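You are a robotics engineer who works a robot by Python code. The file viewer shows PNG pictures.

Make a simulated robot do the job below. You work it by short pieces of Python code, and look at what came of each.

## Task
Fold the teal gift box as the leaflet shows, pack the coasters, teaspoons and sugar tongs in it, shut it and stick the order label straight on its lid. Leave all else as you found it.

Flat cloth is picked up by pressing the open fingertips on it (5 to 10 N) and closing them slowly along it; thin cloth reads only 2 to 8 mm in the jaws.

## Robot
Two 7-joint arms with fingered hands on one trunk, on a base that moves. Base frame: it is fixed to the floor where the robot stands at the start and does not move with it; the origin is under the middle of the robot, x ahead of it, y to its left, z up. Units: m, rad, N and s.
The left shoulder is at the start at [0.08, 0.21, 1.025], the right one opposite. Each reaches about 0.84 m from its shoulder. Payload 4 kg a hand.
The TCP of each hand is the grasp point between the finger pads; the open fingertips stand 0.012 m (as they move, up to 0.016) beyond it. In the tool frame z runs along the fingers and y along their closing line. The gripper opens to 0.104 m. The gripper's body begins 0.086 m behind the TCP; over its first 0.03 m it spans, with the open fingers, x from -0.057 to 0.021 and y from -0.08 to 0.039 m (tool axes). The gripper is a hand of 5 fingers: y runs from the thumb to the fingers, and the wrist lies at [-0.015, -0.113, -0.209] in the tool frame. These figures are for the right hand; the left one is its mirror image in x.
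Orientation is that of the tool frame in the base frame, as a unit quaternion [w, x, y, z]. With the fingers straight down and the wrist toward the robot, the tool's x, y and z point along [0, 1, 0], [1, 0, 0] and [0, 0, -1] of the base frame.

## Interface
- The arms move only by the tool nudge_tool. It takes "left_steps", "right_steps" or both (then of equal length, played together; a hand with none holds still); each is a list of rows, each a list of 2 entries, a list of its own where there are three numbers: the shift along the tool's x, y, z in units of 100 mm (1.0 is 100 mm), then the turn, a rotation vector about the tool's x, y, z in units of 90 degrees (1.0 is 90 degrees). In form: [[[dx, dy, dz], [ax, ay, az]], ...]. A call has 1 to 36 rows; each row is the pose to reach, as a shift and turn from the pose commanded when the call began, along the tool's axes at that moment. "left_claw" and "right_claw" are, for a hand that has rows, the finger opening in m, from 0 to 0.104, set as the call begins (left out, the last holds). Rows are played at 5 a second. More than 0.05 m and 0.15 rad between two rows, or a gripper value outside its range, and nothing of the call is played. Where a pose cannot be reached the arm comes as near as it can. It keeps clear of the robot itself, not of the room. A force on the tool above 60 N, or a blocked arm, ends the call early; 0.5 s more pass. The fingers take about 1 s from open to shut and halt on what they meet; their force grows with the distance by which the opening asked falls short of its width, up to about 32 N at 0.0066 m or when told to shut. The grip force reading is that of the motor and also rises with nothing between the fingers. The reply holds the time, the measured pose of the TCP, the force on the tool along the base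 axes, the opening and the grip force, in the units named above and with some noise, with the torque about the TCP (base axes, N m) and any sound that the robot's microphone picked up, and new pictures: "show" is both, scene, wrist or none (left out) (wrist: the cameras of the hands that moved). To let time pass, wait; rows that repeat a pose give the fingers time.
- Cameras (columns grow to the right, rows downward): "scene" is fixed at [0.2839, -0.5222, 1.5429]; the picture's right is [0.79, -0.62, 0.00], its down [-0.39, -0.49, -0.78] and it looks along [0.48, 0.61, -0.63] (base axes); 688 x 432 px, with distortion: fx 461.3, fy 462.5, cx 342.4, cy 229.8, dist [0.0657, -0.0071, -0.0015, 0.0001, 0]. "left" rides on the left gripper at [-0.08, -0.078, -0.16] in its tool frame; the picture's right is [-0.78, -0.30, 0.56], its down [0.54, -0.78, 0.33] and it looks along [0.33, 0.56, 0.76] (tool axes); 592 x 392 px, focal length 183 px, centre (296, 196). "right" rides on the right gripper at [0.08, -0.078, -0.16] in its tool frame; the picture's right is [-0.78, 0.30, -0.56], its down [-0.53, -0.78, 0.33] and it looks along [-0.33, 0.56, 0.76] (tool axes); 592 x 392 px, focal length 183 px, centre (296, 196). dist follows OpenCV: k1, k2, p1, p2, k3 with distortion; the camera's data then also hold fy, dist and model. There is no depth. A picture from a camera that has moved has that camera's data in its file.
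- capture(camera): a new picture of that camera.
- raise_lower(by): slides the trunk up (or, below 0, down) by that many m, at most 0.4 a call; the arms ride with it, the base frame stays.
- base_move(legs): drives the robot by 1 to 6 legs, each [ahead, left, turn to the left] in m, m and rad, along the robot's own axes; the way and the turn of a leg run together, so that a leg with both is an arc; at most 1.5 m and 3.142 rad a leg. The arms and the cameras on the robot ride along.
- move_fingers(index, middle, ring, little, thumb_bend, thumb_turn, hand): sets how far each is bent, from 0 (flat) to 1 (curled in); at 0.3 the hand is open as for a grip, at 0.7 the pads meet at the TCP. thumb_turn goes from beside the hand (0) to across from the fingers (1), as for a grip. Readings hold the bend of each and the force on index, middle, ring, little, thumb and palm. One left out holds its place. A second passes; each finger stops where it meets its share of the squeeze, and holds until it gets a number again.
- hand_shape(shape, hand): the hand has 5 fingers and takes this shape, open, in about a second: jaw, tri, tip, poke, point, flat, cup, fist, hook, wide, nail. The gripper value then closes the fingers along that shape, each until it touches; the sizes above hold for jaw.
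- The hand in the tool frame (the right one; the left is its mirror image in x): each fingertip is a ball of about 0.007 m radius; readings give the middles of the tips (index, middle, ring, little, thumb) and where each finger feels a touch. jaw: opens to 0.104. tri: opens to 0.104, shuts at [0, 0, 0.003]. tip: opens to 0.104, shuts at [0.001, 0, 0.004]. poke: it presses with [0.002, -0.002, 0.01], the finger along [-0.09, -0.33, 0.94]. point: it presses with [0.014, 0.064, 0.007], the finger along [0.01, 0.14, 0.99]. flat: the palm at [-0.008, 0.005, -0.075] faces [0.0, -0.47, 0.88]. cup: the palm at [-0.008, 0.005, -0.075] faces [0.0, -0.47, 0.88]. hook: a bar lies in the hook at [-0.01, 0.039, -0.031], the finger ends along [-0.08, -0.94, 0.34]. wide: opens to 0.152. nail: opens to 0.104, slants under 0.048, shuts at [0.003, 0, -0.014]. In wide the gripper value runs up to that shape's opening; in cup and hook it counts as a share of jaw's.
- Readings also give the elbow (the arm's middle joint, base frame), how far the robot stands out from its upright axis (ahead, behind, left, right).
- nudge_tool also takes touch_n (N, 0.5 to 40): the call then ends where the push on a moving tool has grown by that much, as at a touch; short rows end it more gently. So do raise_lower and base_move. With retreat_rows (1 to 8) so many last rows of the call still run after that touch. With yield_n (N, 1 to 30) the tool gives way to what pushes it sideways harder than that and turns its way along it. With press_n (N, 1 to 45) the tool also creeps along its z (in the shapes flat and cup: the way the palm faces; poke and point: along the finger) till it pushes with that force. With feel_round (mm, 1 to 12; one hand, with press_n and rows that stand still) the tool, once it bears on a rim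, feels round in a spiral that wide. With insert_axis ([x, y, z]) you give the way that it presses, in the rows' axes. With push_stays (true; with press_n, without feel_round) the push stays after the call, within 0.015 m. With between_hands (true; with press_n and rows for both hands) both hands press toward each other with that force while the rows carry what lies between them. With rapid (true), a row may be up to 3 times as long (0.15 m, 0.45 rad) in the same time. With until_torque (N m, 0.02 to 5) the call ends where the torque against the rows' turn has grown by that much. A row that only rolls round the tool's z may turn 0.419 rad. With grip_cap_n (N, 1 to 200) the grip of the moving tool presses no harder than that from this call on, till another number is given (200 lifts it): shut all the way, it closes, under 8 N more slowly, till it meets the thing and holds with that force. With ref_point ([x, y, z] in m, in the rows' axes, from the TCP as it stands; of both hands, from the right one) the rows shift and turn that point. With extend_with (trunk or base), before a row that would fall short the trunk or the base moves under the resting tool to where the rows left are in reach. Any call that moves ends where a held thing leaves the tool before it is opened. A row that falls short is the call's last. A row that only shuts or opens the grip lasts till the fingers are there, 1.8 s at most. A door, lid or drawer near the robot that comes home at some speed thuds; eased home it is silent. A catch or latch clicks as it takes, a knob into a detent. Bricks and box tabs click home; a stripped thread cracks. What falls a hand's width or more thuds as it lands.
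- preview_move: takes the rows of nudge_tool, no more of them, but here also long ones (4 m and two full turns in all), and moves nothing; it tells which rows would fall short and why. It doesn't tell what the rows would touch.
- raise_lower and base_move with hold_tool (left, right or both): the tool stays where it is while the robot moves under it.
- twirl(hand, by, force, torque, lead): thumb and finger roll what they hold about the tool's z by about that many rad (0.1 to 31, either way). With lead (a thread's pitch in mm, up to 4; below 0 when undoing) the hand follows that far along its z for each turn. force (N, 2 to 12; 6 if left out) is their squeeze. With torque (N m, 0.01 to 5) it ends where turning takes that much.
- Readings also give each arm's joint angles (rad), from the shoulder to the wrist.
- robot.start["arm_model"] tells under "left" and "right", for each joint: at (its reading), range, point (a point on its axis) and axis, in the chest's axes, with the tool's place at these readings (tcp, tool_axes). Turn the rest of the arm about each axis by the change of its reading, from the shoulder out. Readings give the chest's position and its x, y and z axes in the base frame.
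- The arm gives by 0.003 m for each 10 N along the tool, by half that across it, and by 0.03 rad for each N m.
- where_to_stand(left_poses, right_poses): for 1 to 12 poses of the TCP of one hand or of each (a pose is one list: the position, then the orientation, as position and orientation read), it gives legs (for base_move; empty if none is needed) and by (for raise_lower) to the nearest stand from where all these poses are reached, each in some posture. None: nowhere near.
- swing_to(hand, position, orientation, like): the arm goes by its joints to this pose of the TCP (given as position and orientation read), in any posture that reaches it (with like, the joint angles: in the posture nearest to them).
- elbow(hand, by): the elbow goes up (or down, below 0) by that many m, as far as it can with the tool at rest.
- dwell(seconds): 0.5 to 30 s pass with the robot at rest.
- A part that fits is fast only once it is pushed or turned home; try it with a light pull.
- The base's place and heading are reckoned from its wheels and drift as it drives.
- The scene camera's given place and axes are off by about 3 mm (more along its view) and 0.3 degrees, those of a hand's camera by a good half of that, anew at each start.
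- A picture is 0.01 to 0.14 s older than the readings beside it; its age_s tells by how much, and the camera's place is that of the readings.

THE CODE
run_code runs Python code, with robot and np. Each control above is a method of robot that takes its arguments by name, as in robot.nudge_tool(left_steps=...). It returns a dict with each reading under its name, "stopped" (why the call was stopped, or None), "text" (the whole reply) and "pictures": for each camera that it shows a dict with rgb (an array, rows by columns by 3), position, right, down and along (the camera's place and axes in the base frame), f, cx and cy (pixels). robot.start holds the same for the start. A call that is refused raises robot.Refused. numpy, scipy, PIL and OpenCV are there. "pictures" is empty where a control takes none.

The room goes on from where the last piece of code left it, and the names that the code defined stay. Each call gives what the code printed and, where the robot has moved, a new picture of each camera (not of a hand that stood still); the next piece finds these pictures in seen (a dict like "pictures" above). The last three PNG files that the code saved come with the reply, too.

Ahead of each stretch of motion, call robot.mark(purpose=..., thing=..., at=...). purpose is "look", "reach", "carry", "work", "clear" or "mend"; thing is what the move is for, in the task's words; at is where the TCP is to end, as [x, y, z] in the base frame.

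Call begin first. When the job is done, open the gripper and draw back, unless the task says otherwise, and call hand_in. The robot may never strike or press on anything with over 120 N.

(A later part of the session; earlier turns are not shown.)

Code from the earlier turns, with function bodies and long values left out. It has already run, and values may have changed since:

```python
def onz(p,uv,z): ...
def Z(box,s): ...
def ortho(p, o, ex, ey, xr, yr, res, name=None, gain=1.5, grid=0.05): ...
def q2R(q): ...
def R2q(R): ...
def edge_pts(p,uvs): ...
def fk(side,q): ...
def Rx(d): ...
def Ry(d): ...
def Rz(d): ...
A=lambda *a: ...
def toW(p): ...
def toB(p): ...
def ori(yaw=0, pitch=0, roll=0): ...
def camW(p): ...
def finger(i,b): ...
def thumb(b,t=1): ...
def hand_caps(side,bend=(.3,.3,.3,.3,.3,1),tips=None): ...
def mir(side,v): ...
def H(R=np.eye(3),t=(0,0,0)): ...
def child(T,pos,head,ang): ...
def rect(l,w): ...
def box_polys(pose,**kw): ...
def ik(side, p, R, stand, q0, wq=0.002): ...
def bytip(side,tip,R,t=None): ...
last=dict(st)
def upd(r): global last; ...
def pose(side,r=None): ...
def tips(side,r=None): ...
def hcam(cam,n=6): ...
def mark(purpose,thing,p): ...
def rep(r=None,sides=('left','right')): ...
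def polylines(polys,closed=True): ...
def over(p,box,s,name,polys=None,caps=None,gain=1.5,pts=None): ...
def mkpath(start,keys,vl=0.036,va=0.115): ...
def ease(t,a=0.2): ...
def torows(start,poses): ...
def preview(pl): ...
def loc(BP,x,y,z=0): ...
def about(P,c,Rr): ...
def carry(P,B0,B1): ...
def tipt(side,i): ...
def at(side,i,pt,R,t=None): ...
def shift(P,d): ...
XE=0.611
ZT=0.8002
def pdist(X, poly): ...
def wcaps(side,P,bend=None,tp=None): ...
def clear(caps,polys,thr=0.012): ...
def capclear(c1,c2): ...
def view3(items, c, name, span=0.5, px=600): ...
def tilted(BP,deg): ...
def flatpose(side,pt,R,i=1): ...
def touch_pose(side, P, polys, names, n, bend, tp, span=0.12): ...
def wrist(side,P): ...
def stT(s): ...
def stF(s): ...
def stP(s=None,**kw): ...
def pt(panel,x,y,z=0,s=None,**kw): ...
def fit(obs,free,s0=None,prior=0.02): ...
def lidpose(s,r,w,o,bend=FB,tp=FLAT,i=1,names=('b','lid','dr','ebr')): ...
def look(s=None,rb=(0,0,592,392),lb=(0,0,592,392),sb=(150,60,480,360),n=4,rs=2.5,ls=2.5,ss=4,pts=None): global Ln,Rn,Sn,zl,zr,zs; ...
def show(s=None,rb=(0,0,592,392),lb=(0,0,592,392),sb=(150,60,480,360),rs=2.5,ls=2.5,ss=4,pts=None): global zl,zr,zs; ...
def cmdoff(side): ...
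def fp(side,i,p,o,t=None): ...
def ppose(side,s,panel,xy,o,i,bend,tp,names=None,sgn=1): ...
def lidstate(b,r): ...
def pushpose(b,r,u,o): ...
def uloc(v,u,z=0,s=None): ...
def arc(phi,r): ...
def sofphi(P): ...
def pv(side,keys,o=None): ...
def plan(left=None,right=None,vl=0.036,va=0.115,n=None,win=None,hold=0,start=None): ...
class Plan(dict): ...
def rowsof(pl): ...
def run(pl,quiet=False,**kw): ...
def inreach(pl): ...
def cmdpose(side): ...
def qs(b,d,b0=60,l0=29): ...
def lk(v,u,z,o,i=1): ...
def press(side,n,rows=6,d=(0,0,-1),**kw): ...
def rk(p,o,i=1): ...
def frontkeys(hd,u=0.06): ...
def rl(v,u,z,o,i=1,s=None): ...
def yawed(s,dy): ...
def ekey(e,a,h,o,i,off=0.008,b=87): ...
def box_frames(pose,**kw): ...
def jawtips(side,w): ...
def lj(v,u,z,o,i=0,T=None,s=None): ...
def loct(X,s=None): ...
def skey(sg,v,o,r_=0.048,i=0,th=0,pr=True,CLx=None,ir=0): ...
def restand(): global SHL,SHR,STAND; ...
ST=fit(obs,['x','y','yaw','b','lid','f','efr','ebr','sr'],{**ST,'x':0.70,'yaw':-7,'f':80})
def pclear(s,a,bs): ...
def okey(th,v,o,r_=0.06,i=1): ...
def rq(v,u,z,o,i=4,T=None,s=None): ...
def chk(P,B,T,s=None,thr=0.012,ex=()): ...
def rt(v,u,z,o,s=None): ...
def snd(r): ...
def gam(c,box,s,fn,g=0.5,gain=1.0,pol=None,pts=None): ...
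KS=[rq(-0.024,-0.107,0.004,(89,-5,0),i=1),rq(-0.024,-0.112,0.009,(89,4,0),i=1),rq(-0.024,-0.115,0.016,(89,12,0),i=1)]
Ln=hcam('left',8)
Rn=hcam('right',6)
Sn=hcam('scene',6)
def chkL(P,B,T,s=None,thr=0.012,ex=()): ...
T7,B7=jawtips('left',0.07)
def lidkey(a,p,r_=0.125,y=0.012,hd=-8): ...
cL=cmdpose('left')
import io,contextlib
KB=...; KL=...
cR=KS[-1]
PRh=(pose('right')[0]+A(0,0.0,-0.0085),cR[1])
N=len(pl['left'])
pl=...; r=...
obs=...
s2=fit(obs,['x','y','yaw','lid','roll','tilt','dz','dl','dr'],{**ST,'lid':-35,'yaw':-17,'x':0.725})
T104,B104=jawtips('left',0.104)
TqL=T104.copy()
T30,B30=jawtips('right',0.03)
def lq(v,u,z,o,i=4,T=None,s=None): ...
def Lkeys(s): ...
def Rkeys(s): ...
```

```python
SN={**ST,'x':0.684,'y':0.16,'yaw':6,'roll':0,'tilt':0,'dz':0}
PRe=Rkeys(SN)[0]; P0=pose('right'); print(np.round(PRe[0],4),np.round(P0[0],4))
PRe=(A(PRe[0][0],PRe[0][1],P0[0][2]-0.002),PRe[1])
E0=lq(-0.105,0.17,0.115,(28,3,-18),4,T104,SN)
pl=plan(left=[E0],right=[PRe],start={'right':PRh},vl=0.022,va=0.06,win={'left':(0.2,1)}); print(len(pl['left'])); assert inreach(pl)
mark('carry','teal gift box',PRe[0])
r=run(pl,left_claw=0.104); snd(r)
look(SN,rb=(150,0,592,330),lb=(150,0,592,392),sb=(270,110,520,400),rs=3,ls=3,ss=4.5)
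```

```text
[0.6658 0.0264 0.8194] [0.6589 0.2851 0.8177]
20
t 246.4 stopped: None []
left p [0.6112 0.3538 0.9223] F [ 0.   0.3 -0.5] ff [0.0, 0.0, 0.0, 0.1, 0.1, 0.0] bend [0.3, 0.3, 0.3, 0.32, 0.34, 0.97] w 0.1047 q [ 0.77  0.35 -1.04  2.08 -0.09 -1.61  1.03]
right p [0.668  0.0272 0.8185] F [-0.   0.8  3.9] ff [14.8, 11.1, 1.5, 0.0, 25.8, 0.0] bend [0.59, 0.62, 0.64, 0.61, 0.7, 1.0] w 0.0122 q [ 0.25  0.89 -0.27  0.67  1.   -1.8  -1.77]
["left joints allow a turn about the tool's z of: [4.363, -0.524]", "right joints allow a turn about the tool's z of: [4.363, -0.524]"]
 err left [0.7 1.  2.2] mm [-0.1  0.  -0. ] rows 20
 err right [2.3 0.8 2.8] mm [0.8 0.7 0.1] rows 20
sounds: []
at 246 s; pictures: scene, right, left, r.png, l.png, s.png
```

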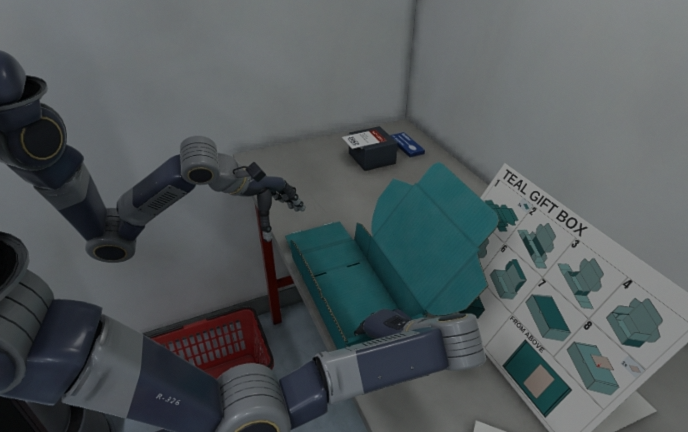

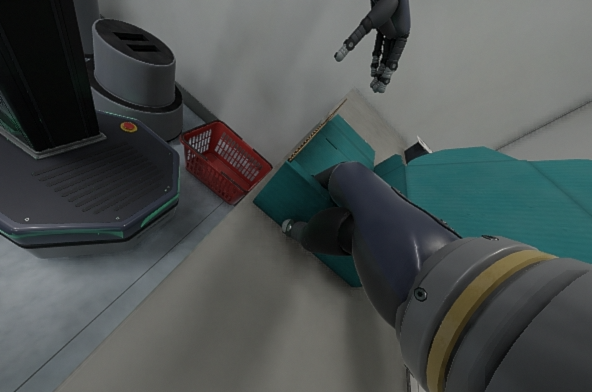

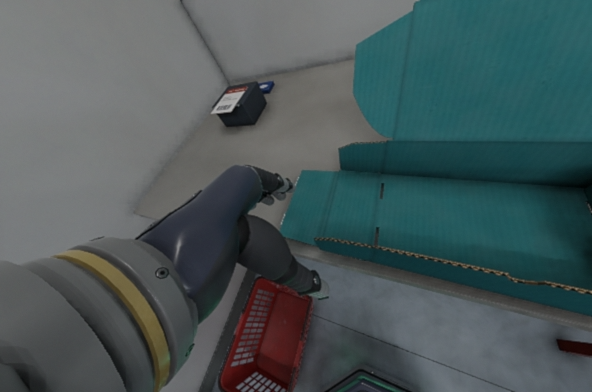

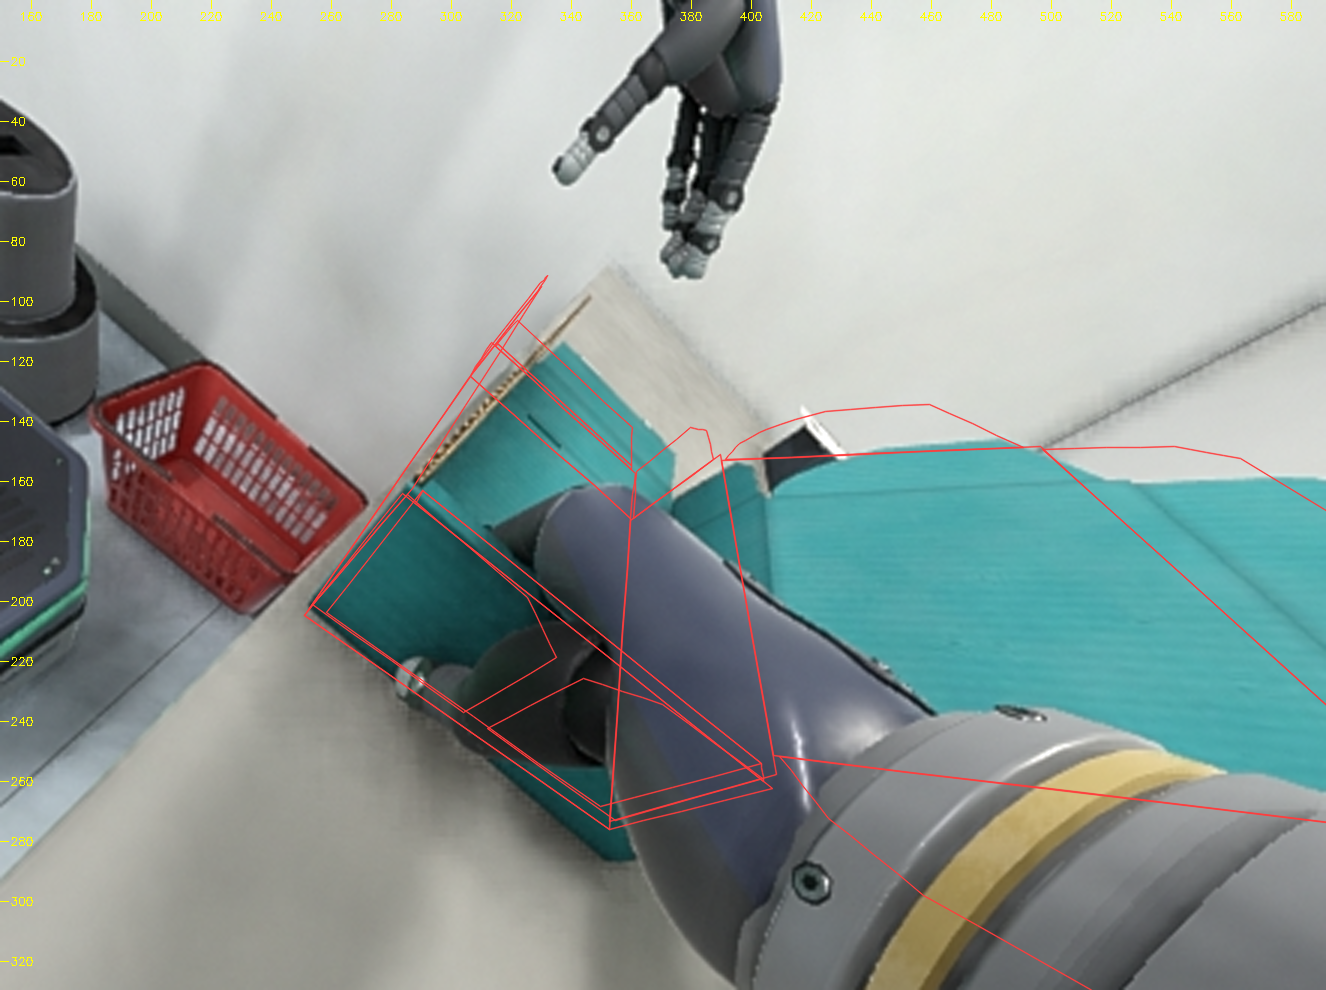

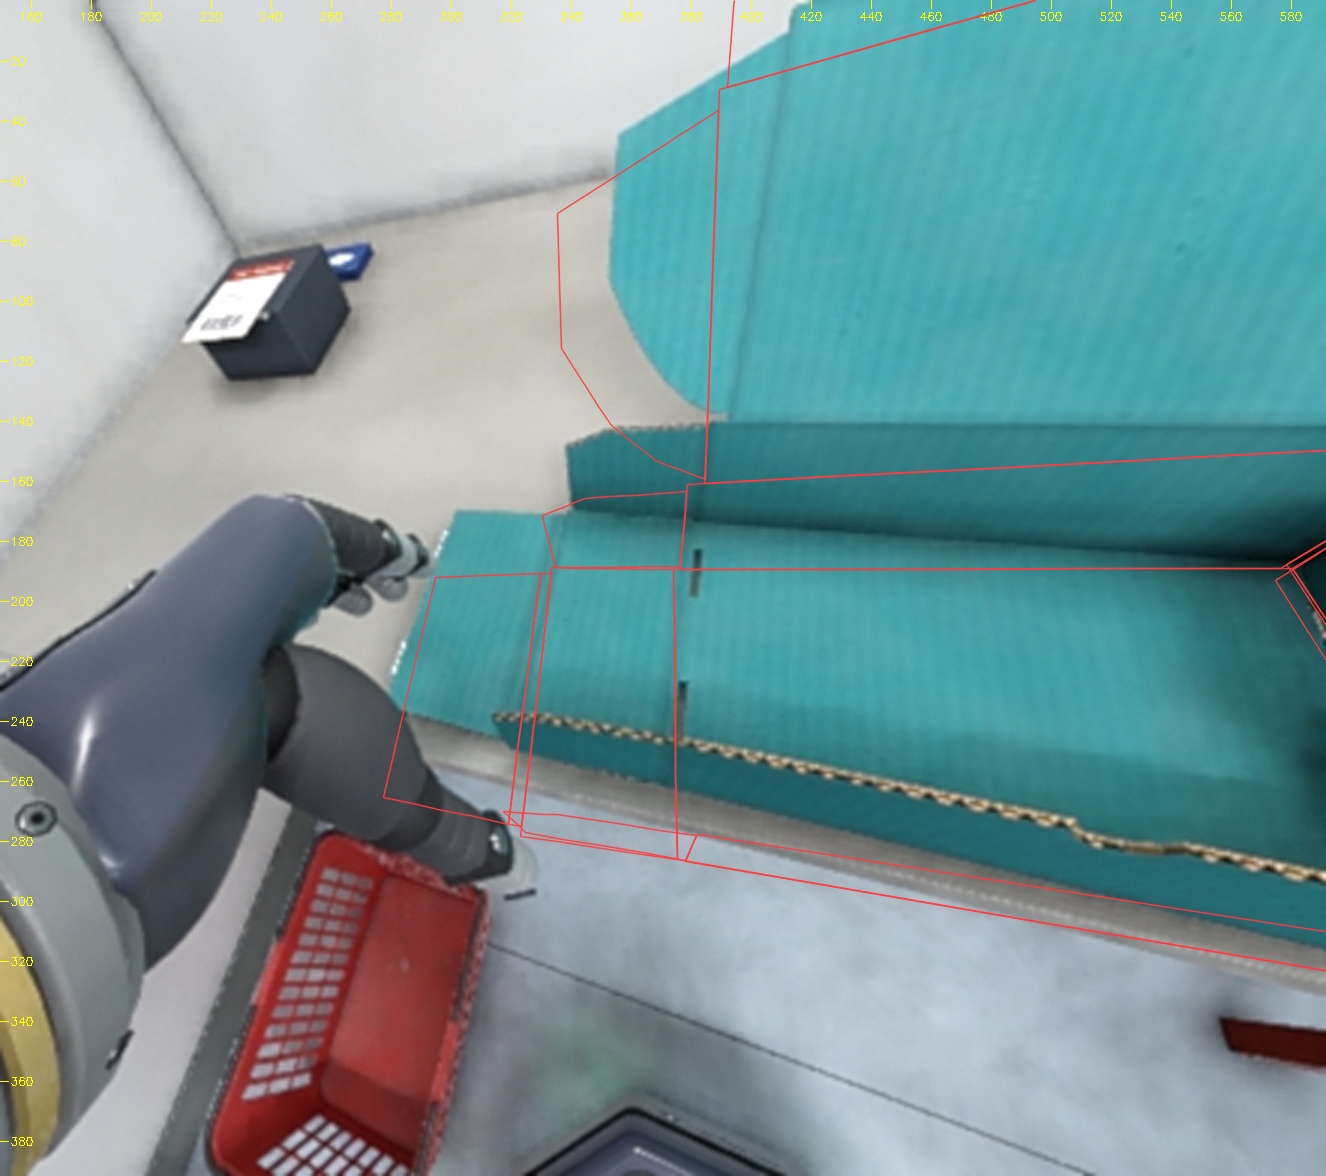

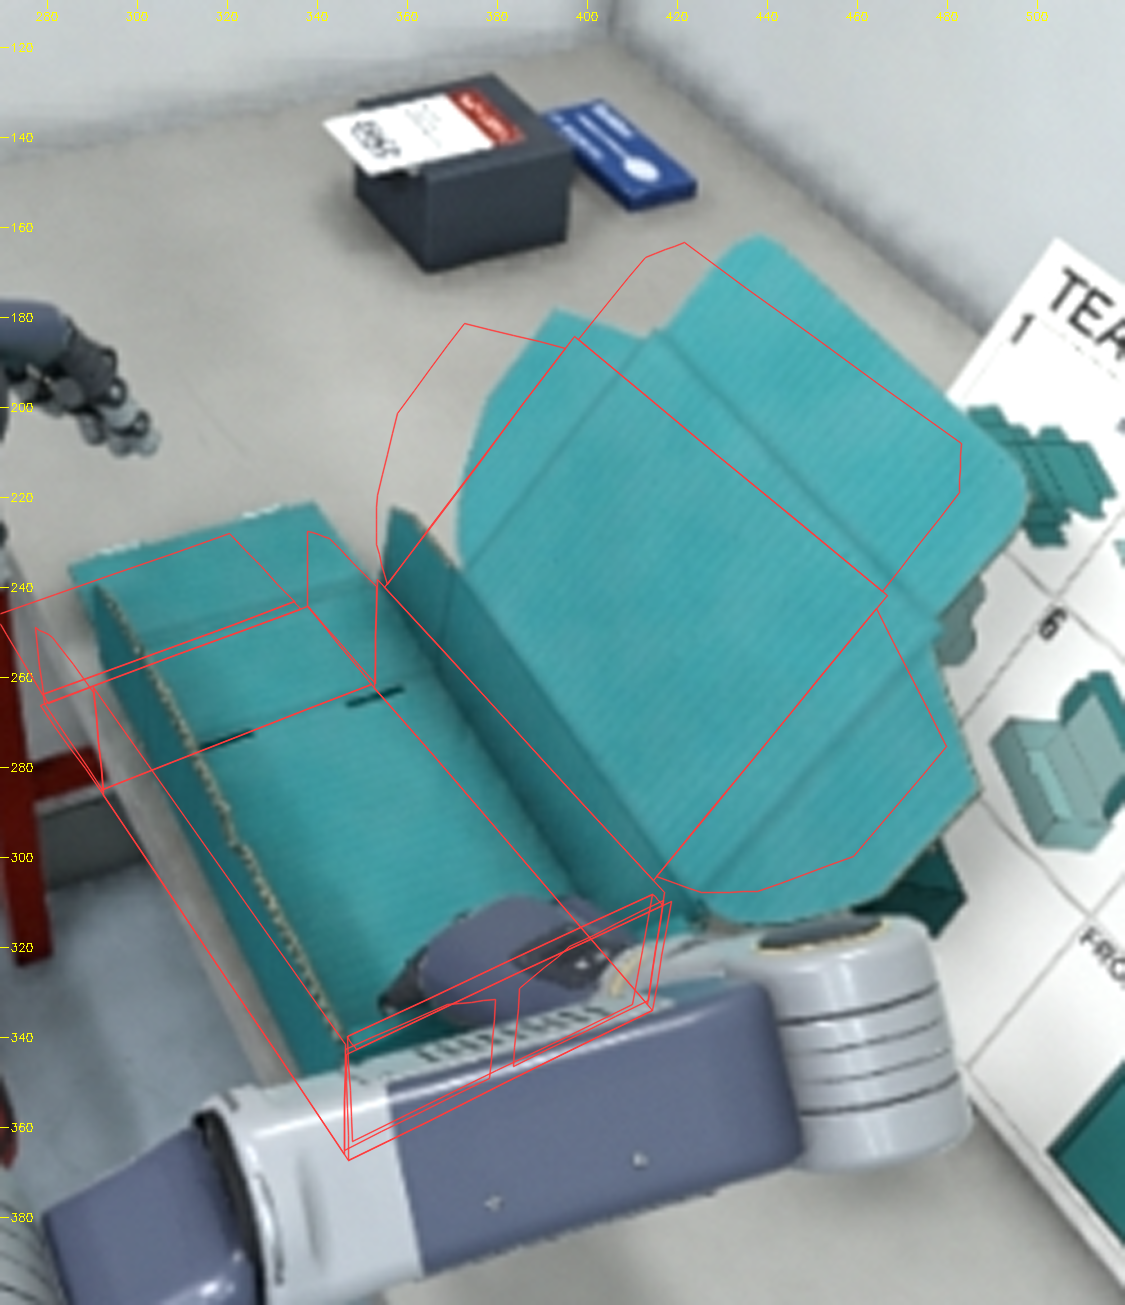

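```python
obs=[(Rn,'floor',(-.0785,-.123),(252,201.5)),(Rn,'floor',(.0785,-.123),(353,287)),(Rn,'lid',(0,.111),(407,165)),(Rn,'dl',(.065,-.125),(485,146)),(Rn,'il',(.071,.072),(337.5,114)),(Rn,'floor',(-.041,.1155),(331,143)),
(Sn,'il',(.071,.072),(284.8,235.7)),(Sn,'il',(.071,-.072),(339.5,221)),(Sn,'lid',(.155,-.111),(478.5,249.5)),(Sn,'lid',(.155,.111),(414.5,183)),(Sn,'dr',(.065,.125),(487.5,286.5)),(Sn,'dl',(.065,-.125),(393,178.5)),(Sn,'floor',(.041,.1155),(353,264.5)),(Sn,'b',(.074,.1185),(369,235))]
s2=fit(obs,['x','y','yaw','lid','b','roll','dl','dr'],{**SN,'yaw':-1,'x':0.70})
ST.update(s2); print(np.round(pt('il',.071,.072),3),last['right_joint angles'],[ (j['range']) for j in robot.start['arm_model']['right']['joints']] if 'joints' in robot.start['arm_model']['right'] else robot.start['arm_model']['right'])
```

```text
{'x': 0.6999, 'y': 0.1599, 'yaw': -0.4, 'lid': -31.5, 'b': 84.2, 'roll': 2.6, 'dl': 0.2, 'dr': 3.8}
res [2.8 3.4 2.7 0.7 0.7 2.2 0.3 1.4 1.1 0.5 0.4 1.1 1.1 1.4]
[0.63  0.431 0.813] [0.248, 0.887, -0.272, 0.672, 1.005, -1.805, -1.766] {'at': [-0.54891, 1.26257, 0.2419, 1.46136, -0.5215, -2.01359, 0.00454], 'range': [[-1.8675, 1.8675], [-1.15192, 2.16421], [-2.56563, 2.56563], [0.03491, 2.56563], [-2.86234, 2.86234], [-2.00713, 2.00713], [-3.00197, 3.00197]], 'point': [[0.0773, -0.2116, 0.07], [0.0775, -0.2115, 0.0], [0.1507, -0.1667, -0.0271], [0.3141, -0.0612, -0.1088], [0.343, -0.0709, -0.0156], [0.4369, -0.0704, 0.1655], [0.4793, -0.0703, 0.1098]], 'axis': [[0.0024, 0.0015, -1.0], [0.5217, -0.8531, 0.0], [0.8136, 0.4976, -0.3007], [0.4451, -0.8659, -0.2284], [0.4606, 0.0027, 0.8876], [0.0033, -1.0, 0.0013], [0.6047, 0.001, -0.7964]], 'slides': [False, False, False, False, False, False, False], 'tcp': [0.5512, -0.0551, -0.0433], 'tool_axes':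 [[0.0002, 1.0, 0.0014], [1.0, -0.0002, 0.0036], [0.0036, 0.0014, -1.0]]}
at 246 s; pictures: none, as the robot has not moved
```

```python
SN={**ST,'x':0.668,'y':0.165,'yaw':2.5,'roll':0,'tilt':0,'dz':0}
P0=pose('right'); Pc=Rkeys(SN)[0]; Pc=(A(Pc[0][0],Pc[0][1],PRe[0][2]),Pc[1])
E0=lq(-0.108,0.165,0.10,(28,3,-18),4,T104,SN)
pl=plan(left=[E0],right=[Pc],start={'right':PRe},n=5); assert inreach(pl)
mark('carry','teal gift box',Pc[0]); r=run(pl)
TR104,BR104=jawtips('right',0.104)
H1=rq(-0.022,-0.034,0.0095,(82,-8,0),1,TR104,SN); Hm=rq(-0.026,-0.037,0.024,(86,-2,0),1,TR104,SN)
print([loct(H1[0]+H1[1]@t,SN) for t in TR104],chk(H1,BR104,TR104,SN,0.012))
pl=plan(right=[Hm,H1],start={'right':Pc},n=8); print(inreach(pl))
for k,P in enumerate(pl['right']): print(k,loct(P[0],SN))
look(SN,rb=(150,0,592,330),lb=(150,0,592,392),sb=(250,150,500,400),rs=3,ls=3,ss=4.5)
```

```text
t 247.8 stopped: None []
left p [0.6042 0.3561 0.9043] F [-0.2 -0.8  0.6] ff [0.1, 0.0, 0.0, 0.1, 0.1, 0.1] bend [0.3, 0.3, 0.3, 0.32, 0.34, 0.97] w 0.1047 q [ 0.86  0.24 -1.07  2.09 -0.1  -1.51  0.89]
right p [0.647  0.0302 0.8193] F [ 2.3 -1.5  5.7] ff [14.2, 11.0, 1.1, 0.0, 27.0, 0.0] bend [0.59, 0.62, 0.65, 0.61, 0.7, 1.0] w 0.0121 q [ 0.25  0.82 -0.3   0.8   0.99 -1.86 -1.72]
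["left joints allow a turn about the tool's z of: [4.363, -0.698]", "right joints allow a turn about the tool's z of: [4.712, -1.047]"]
 err left [ 0.6 -0.8 -0.8] mm [ 0.2 -0.1  0.3] rows 5
 err right [ 4.2 -1.6  3.6] mm [ 0.6  0.7 -0.3] rows 5
[array([-0.039, -0.031,  0.01 ]), array([-0.022, -0.034,  0.009]), array([-0.005, -0.035,  0.013]), array([ 0.01 , -0.037,  0.033]), array([-0.049, -0.149,  0.028])] {'th/orr': -8, 'th/sr': -8, 'th/efr': -3, 'th/ir': -3, 'f1/floor': 1, 'f0/floor': 2, 'f1/table': 2, 'f0/table': 3, 'f2/floor': 5, 'f2/table': 6}
True
0 [-0.032 -0.128  0.018]
1 [-0.035 -0.119  0.024]
2 [-0.038 -0.11   0.028]
3 [-0.04  -0.103  0.029]
4 [-0.041 -0.097  0.03 ]
5 [-0.041 -0.093  0.029]
6 [-0.041 -0.09   0.024]
7 [-0.041 -0.09   0.022]
at 248 s; pictures: scene, right, left, r.png, l.png, s.png
```

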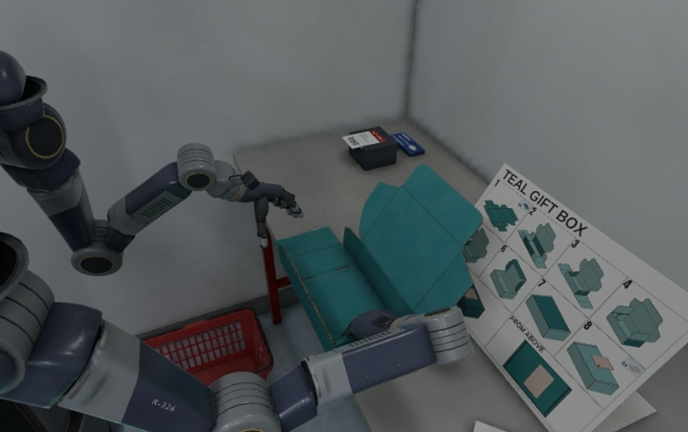

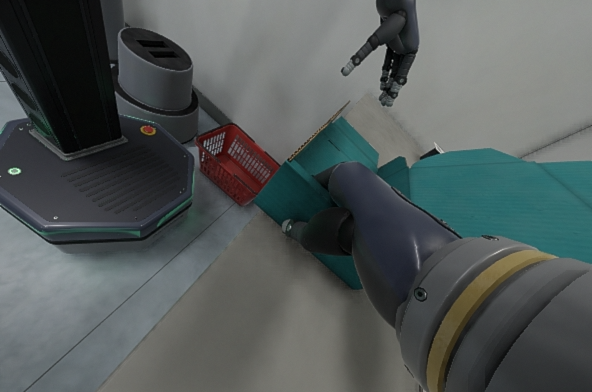

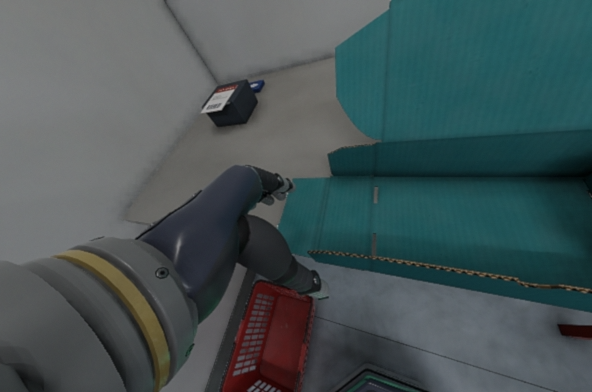

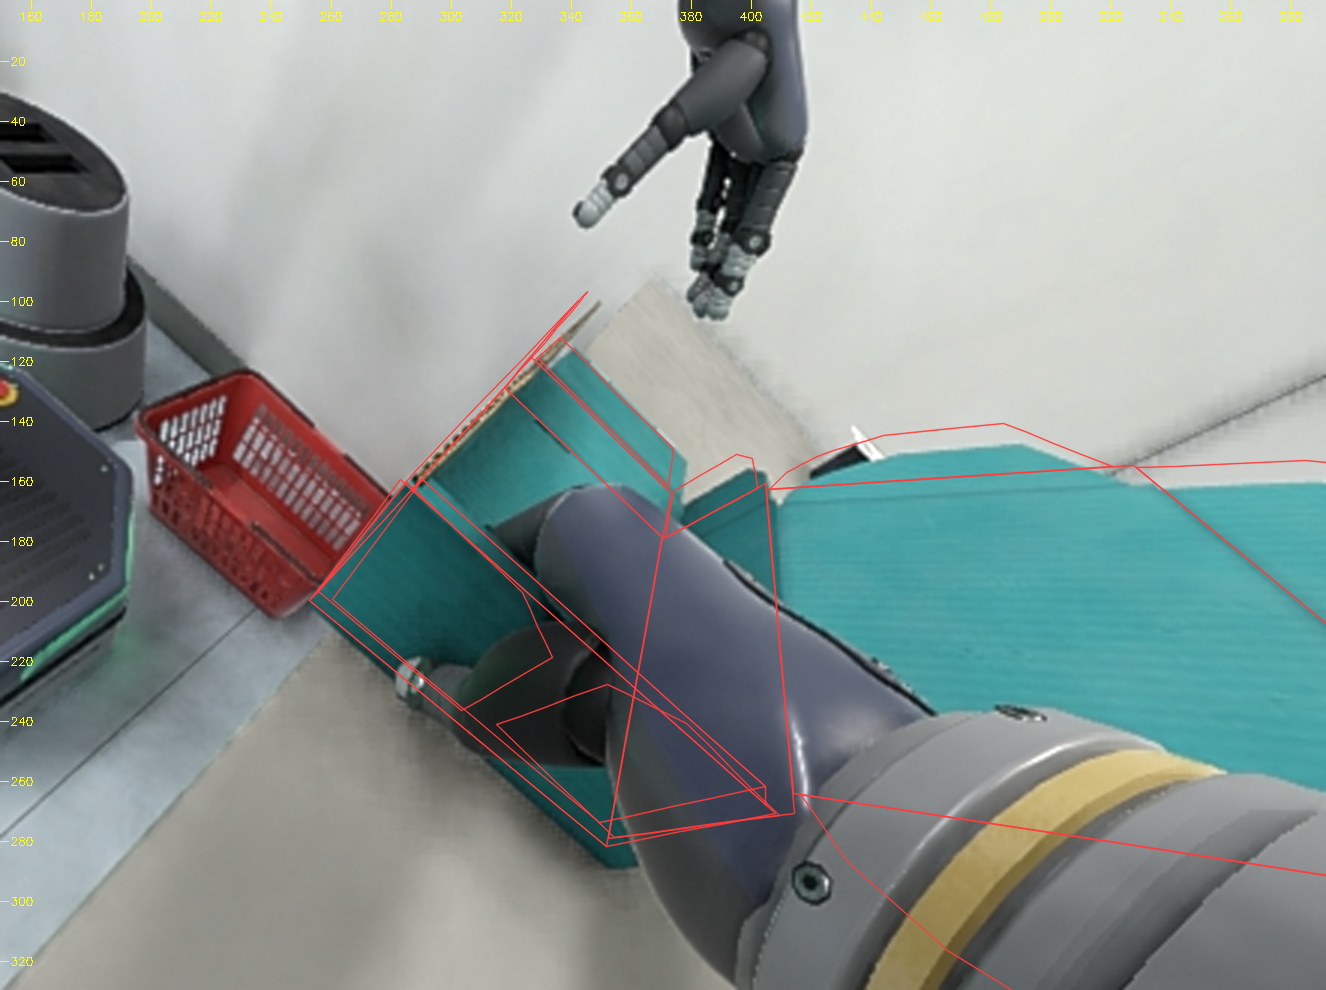

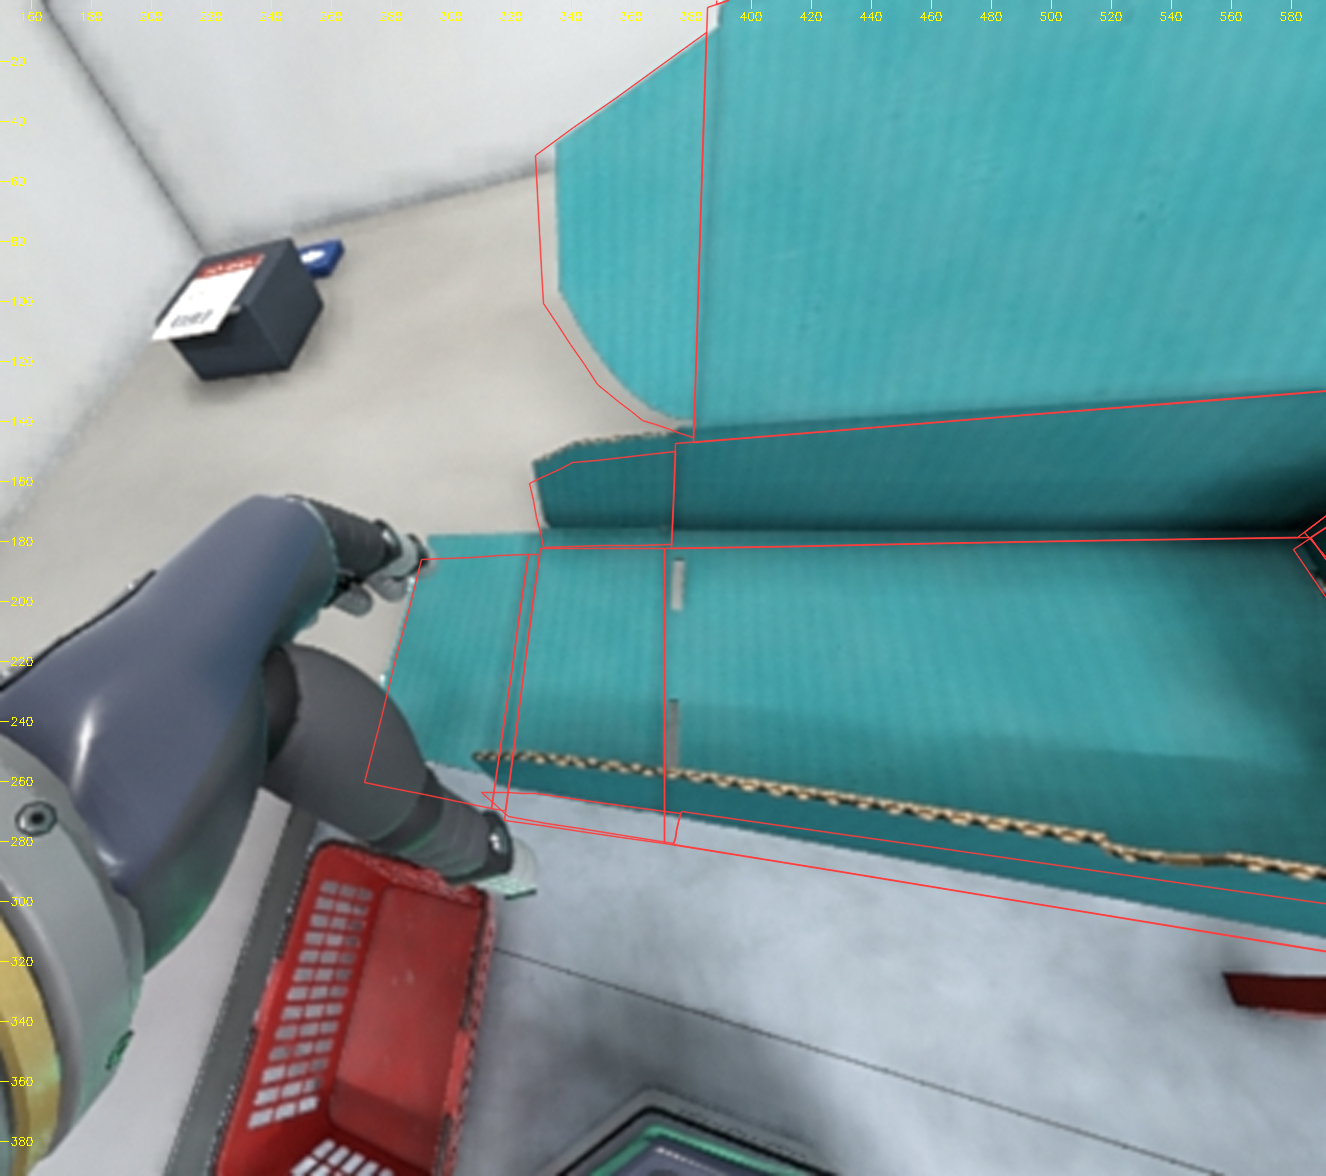

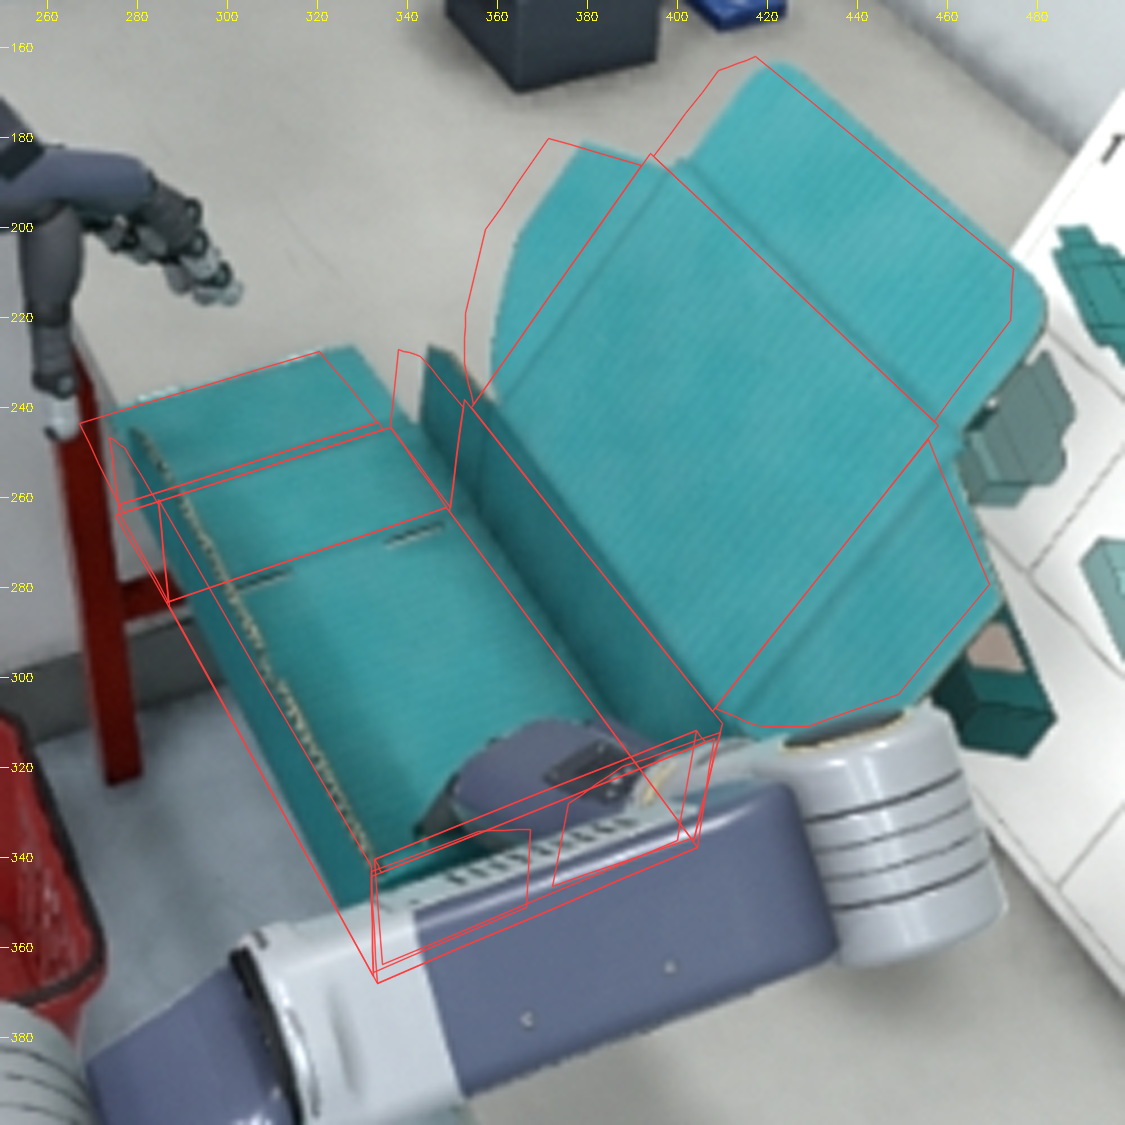

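```python
obs=[(Rn,'floor',(-.0785,-.123),(254,198.5)),(Rn,'floor',(.0785,-.123),(353,289)),(Rn,'lid',(0,.111),(409,167.5)),(Rn,'dl',(.065,-.125),(489,147.5)),(Rn,'floor',(-.041,.1155),(333.5,145)),
(Sn,'il',(.071,-.072),(328,226.3)),(Sn,'lid',(.155,-.111),(463.5,246.5)),(Sn,'lid',(.155,.111),(401,185)),(Sn,'dl',(.065,-.125),(379,181)),(Sn,'floor',(.041,.1155),(341.5,268.3)),(Sn,'b',(.074,.1185),(357,238))]
s2=fit(obs,['x','y','yaw','lid','b','roll'],{**SN,'yaw':0.5,'x':0.677})
ST.update(s2); print(np.round(pt('il',.071,.072),3), XE)
for uv in [(200,232),(130,218),(240,252)]: print(np.round(onz(Ln,np.array(uv,float),ZT),3))
for uv in [(220,710),(100,392)]: pass
show(ST,rb=(150,60,450,330),lb=(100,150,420,330),sb=(250,200,400,330),rs=4,ls=4,ss=7,pts=np.array([[XE,y,ZT] for y in np.arange(-0.1,0.8,0.05)]))
```

```text
{'x': 0.675, 'y': 0.1634, 'yaw': 0.2, 'lid': -33.6, 'b': 85.3, 'roll': -0.1}
res [1.8 1.8 0.5 1.1 1.2 0.7 1.1 0.1 0.4 0.6 0.8]
[0.602 0.434 0.801] 0.611
[[0.61  0.609 0.8  ]]
[[0.616 0.864 0.8  ]]
[[0.587 0.497 0.8  ]]
at 248 s; pictures: r.png, l.png, s.png
```

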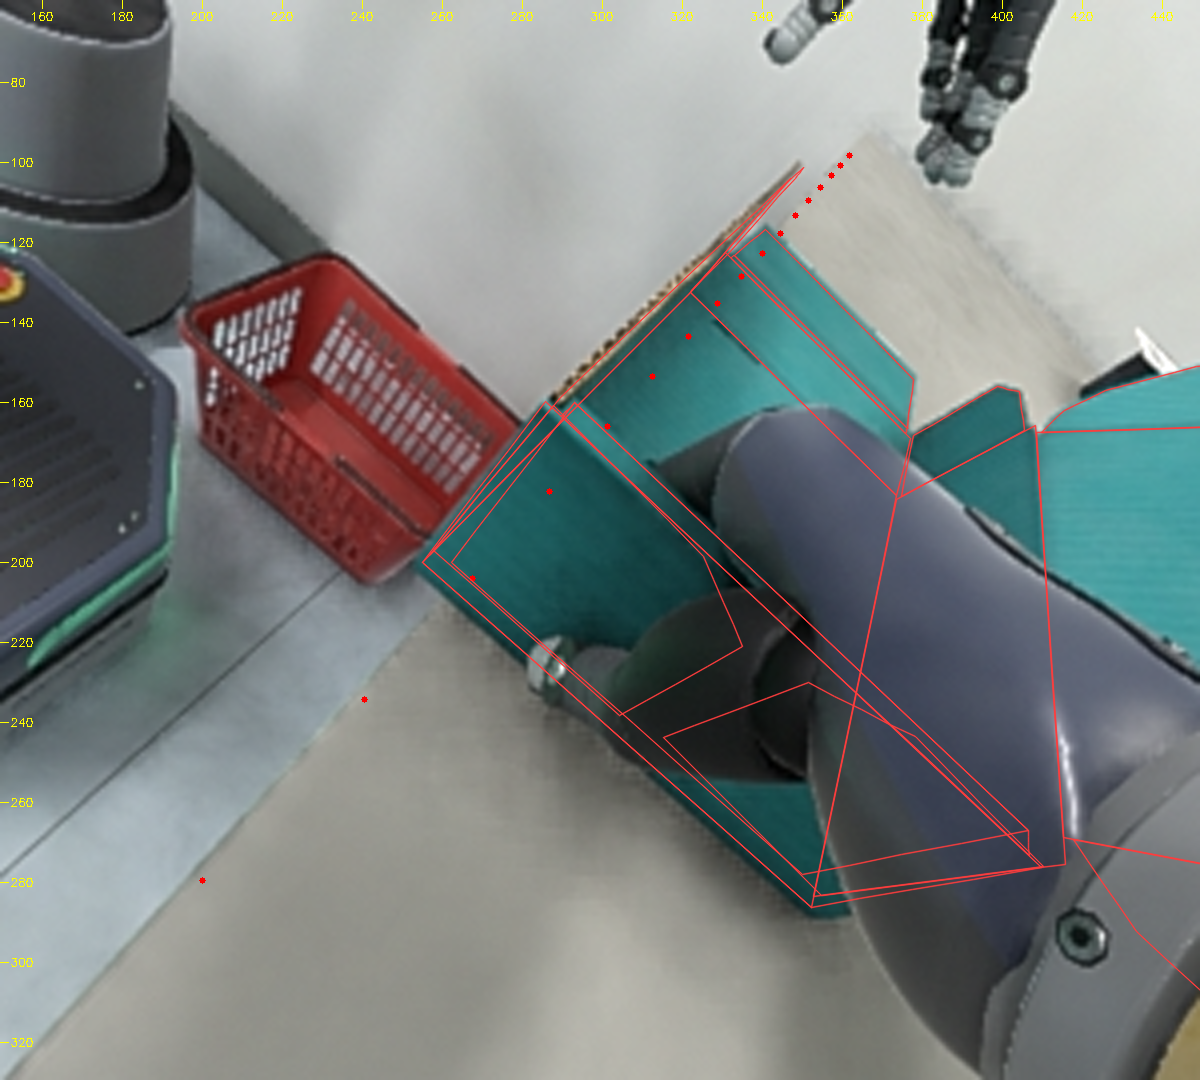

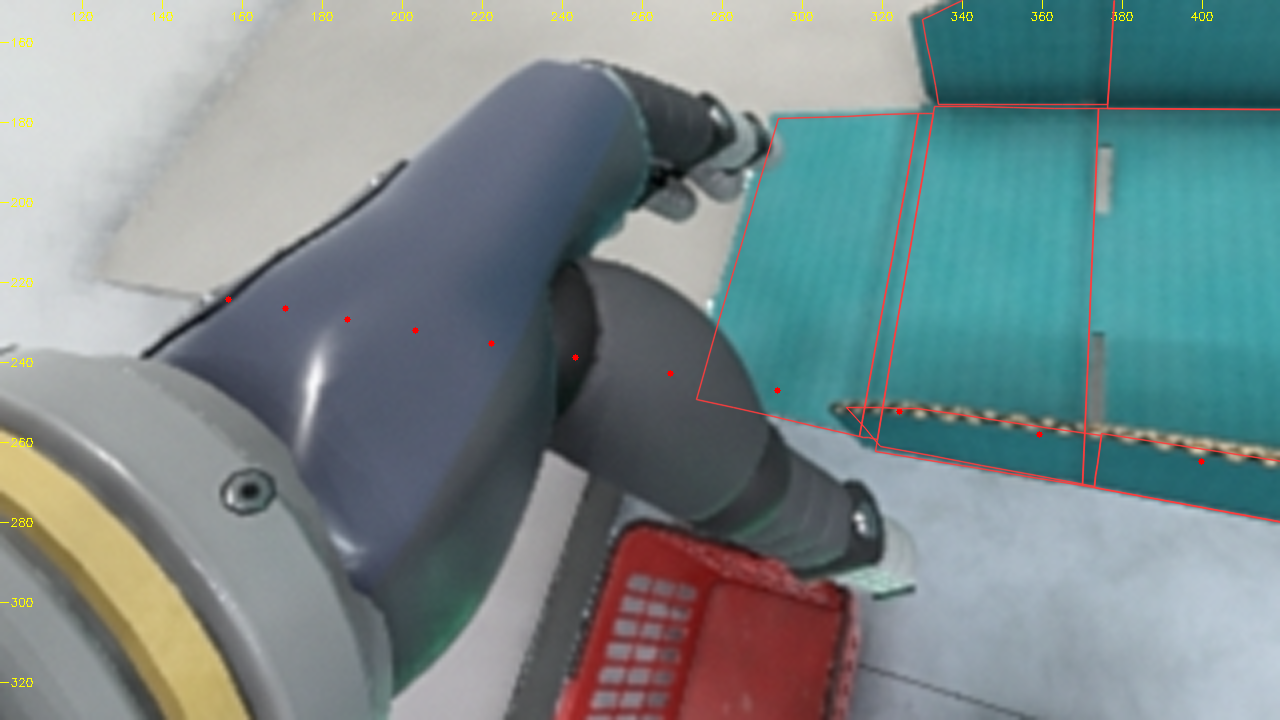

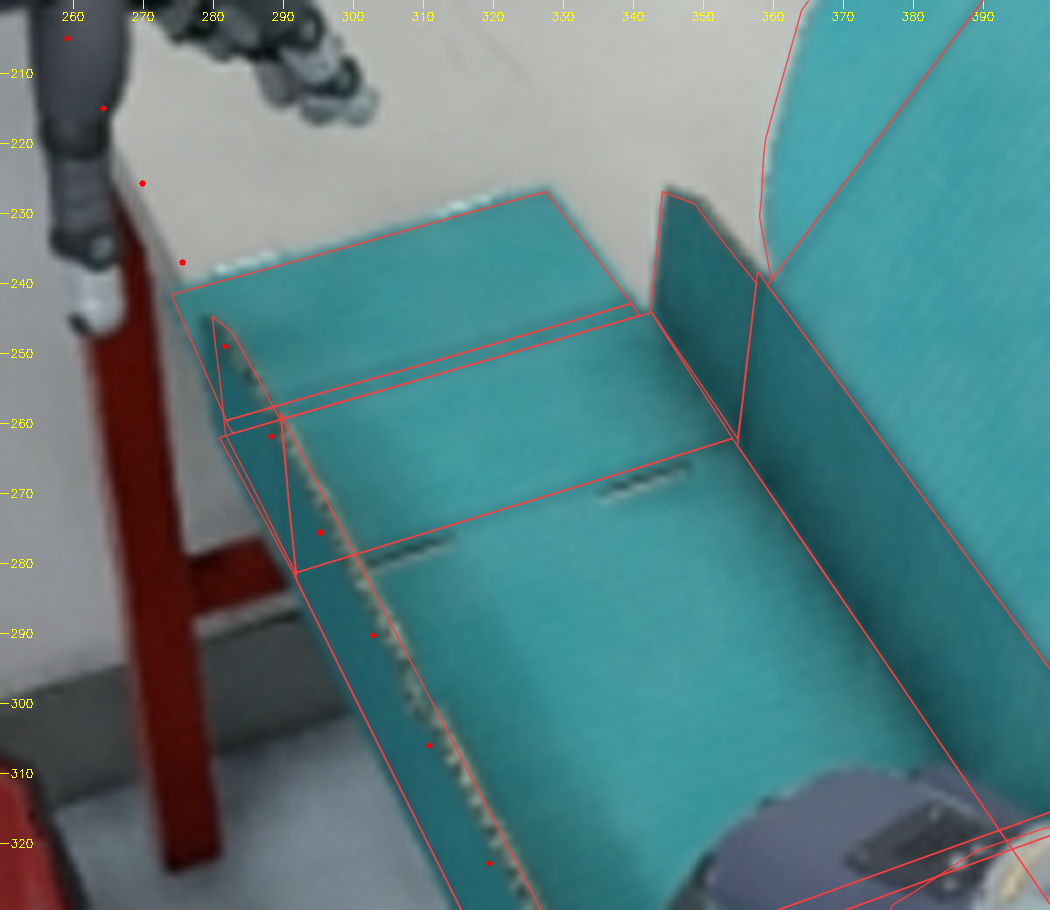

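```python
ST.update(roll=0); SN={**ST,'x':ST['x']-0.020}
Pd=shift(Pc,A(-0.021,0,0.002)); E0=lq(-0.108,0.165,0.10,(28,3,-18),4,T104,SN)
pl=plan(left=[E0],right=[Pd],start={'right':Pc},n=3); assert inreach(pl)
mark('carry','teal gift box',Pd[0]); r=run(pl)
T35,B35=jawtips('right',0.036)
P0=pose('right'); up1=(P0[0]+A(0,-0.004,0.03),P0[1]); up2=rq(-0.018,-0.098,0.093,(92,2,0),1,T35,SN)
H0=rq(-0.005,-0.028,0.075,(76,-6,0),1,T35,SN); H1=rq(-0.005,-0.02,0.0115,(72,-9,0),1,T35,SN)
pl=plan(right=[up1,up2,H0,H1],vl=0.028); pl['right']=[P0]*2+pl['right']; print(len(pl['right']),inreach(pl))
for P in pl['right'][1:]: print(loct(P[0]+P[1]@T35[1],SN),chk(P,B35,T35,SN,0.006))
print([loct(H1[0]+H1[1]@t,SN) for t in T35])
```

```text
t 249.1 stopped: None []
left p [0.5985 0.3571 0.9046] F [-0.4 -0.9  0.4] ff [0.0, 0.0, 0.1, 0.0, 0.1, 0.0] bend [0.3, 0.3, 0.3, 0.32, 0.34, 0.97] w 0.1047 q [ 0.91  0.21 -1.07  2.11 -0.05 -1.49  0.8 ]
right p [0.6246 0.0319 0.8197] F [1.  0.6 2.9] ff [14.3, 10.8, 0.8, 0.0, 26.0, 0.0] bend [0.59, 0.62, 0.65, 0.61, 0.7, 1.0] w 0.0119 q [ 0.27  0.74 -0.3   0.94  0.98 -1.9  -1.68]
["left joints allow a turn about the tool's z of: [4.189, -0.698]", "right joints allow a turn about the tool's z of: [4.887, -1.396]"]
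 err left [ 0.2 -0.6 -0.5] mm [-0.2  0.2 -0.3] rows 3
 err right [2.8 0.1 2. ] mm [ 0.3  0.8 -0.2] rows 3
13 True
[-0.027 -0.104  0.018] {'f0/ir': -5, 'f0/sr': -5, 'f0/efr': -2, 'f1/ir': 1, 'f1/sr': 1, 'f0/orr': 2, 'f2/ir': 4, 'f2/sr': 4, 'f3/ir': 4, 'f3/sr': 4, 'f1/efr': 4, 'th/table': 5}
[-0.027 -0.105  0.025] {'f0/ir': -6, 'f0/sr': -6, 'f0/efr': -3, 'f1/ir': 0, 'f1/sr': 0, 'f0/orr': 1, 'f2/sr': 3, 'f2/ir': 3, 'f3/sr': 3, 'f3/ir': 3, 'f1/efr': 3}
[-0.027 -0.108  0.043] {'f0/ir': -7, 'f0/sr': -7, 'f0/efr': -3, 'f1/ir': -1, 'f1/sr': -1, 'f0/orr': 0, 'f1/efr': 2, 'f2/sr': 2, 'f2/ir': 2, 'f3/sr': 4, 'f3/ir': 4, 'f1/orr': 6}
[-0.025 -0.107  0.067] {'f0/ir': -2, 'f0/sr': -2, 'f1/ir': 1, 'f1/sr': 1, 'f0/efr': 1, 'f1/efr': 5, 'f0/orr': 5, 'f2/ir': 5, 'f2/sr': 5}
[-0.021 -0.102  0.088] {}
[-0.017 -0.094  0.092] {}
[-0.011 -0.066  0.088] {}
[-0.007 -0.036  0.08 ] {}
[-0.005 -0.025  0.068] {}
[-0.004 -0.021  0.043] {}
[-0.005 -0.02   0.02 ] {}
[-0.005 -0.02   0.011] {'f1/floor': 3, 'f0/floor': 4, 'f1/table': 4, 'f0/table': 5}
[array([-0.021, -0.015,  0.012]), array([-0.005, -0.02 ,  0.011]), array([ 0.011, -0.024,  0.015]), array([ 0.026, -0.026,  0.029]), array([-0.031, -0.064,  0.021])]
at 249 s; pictures: scene, right, left
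```

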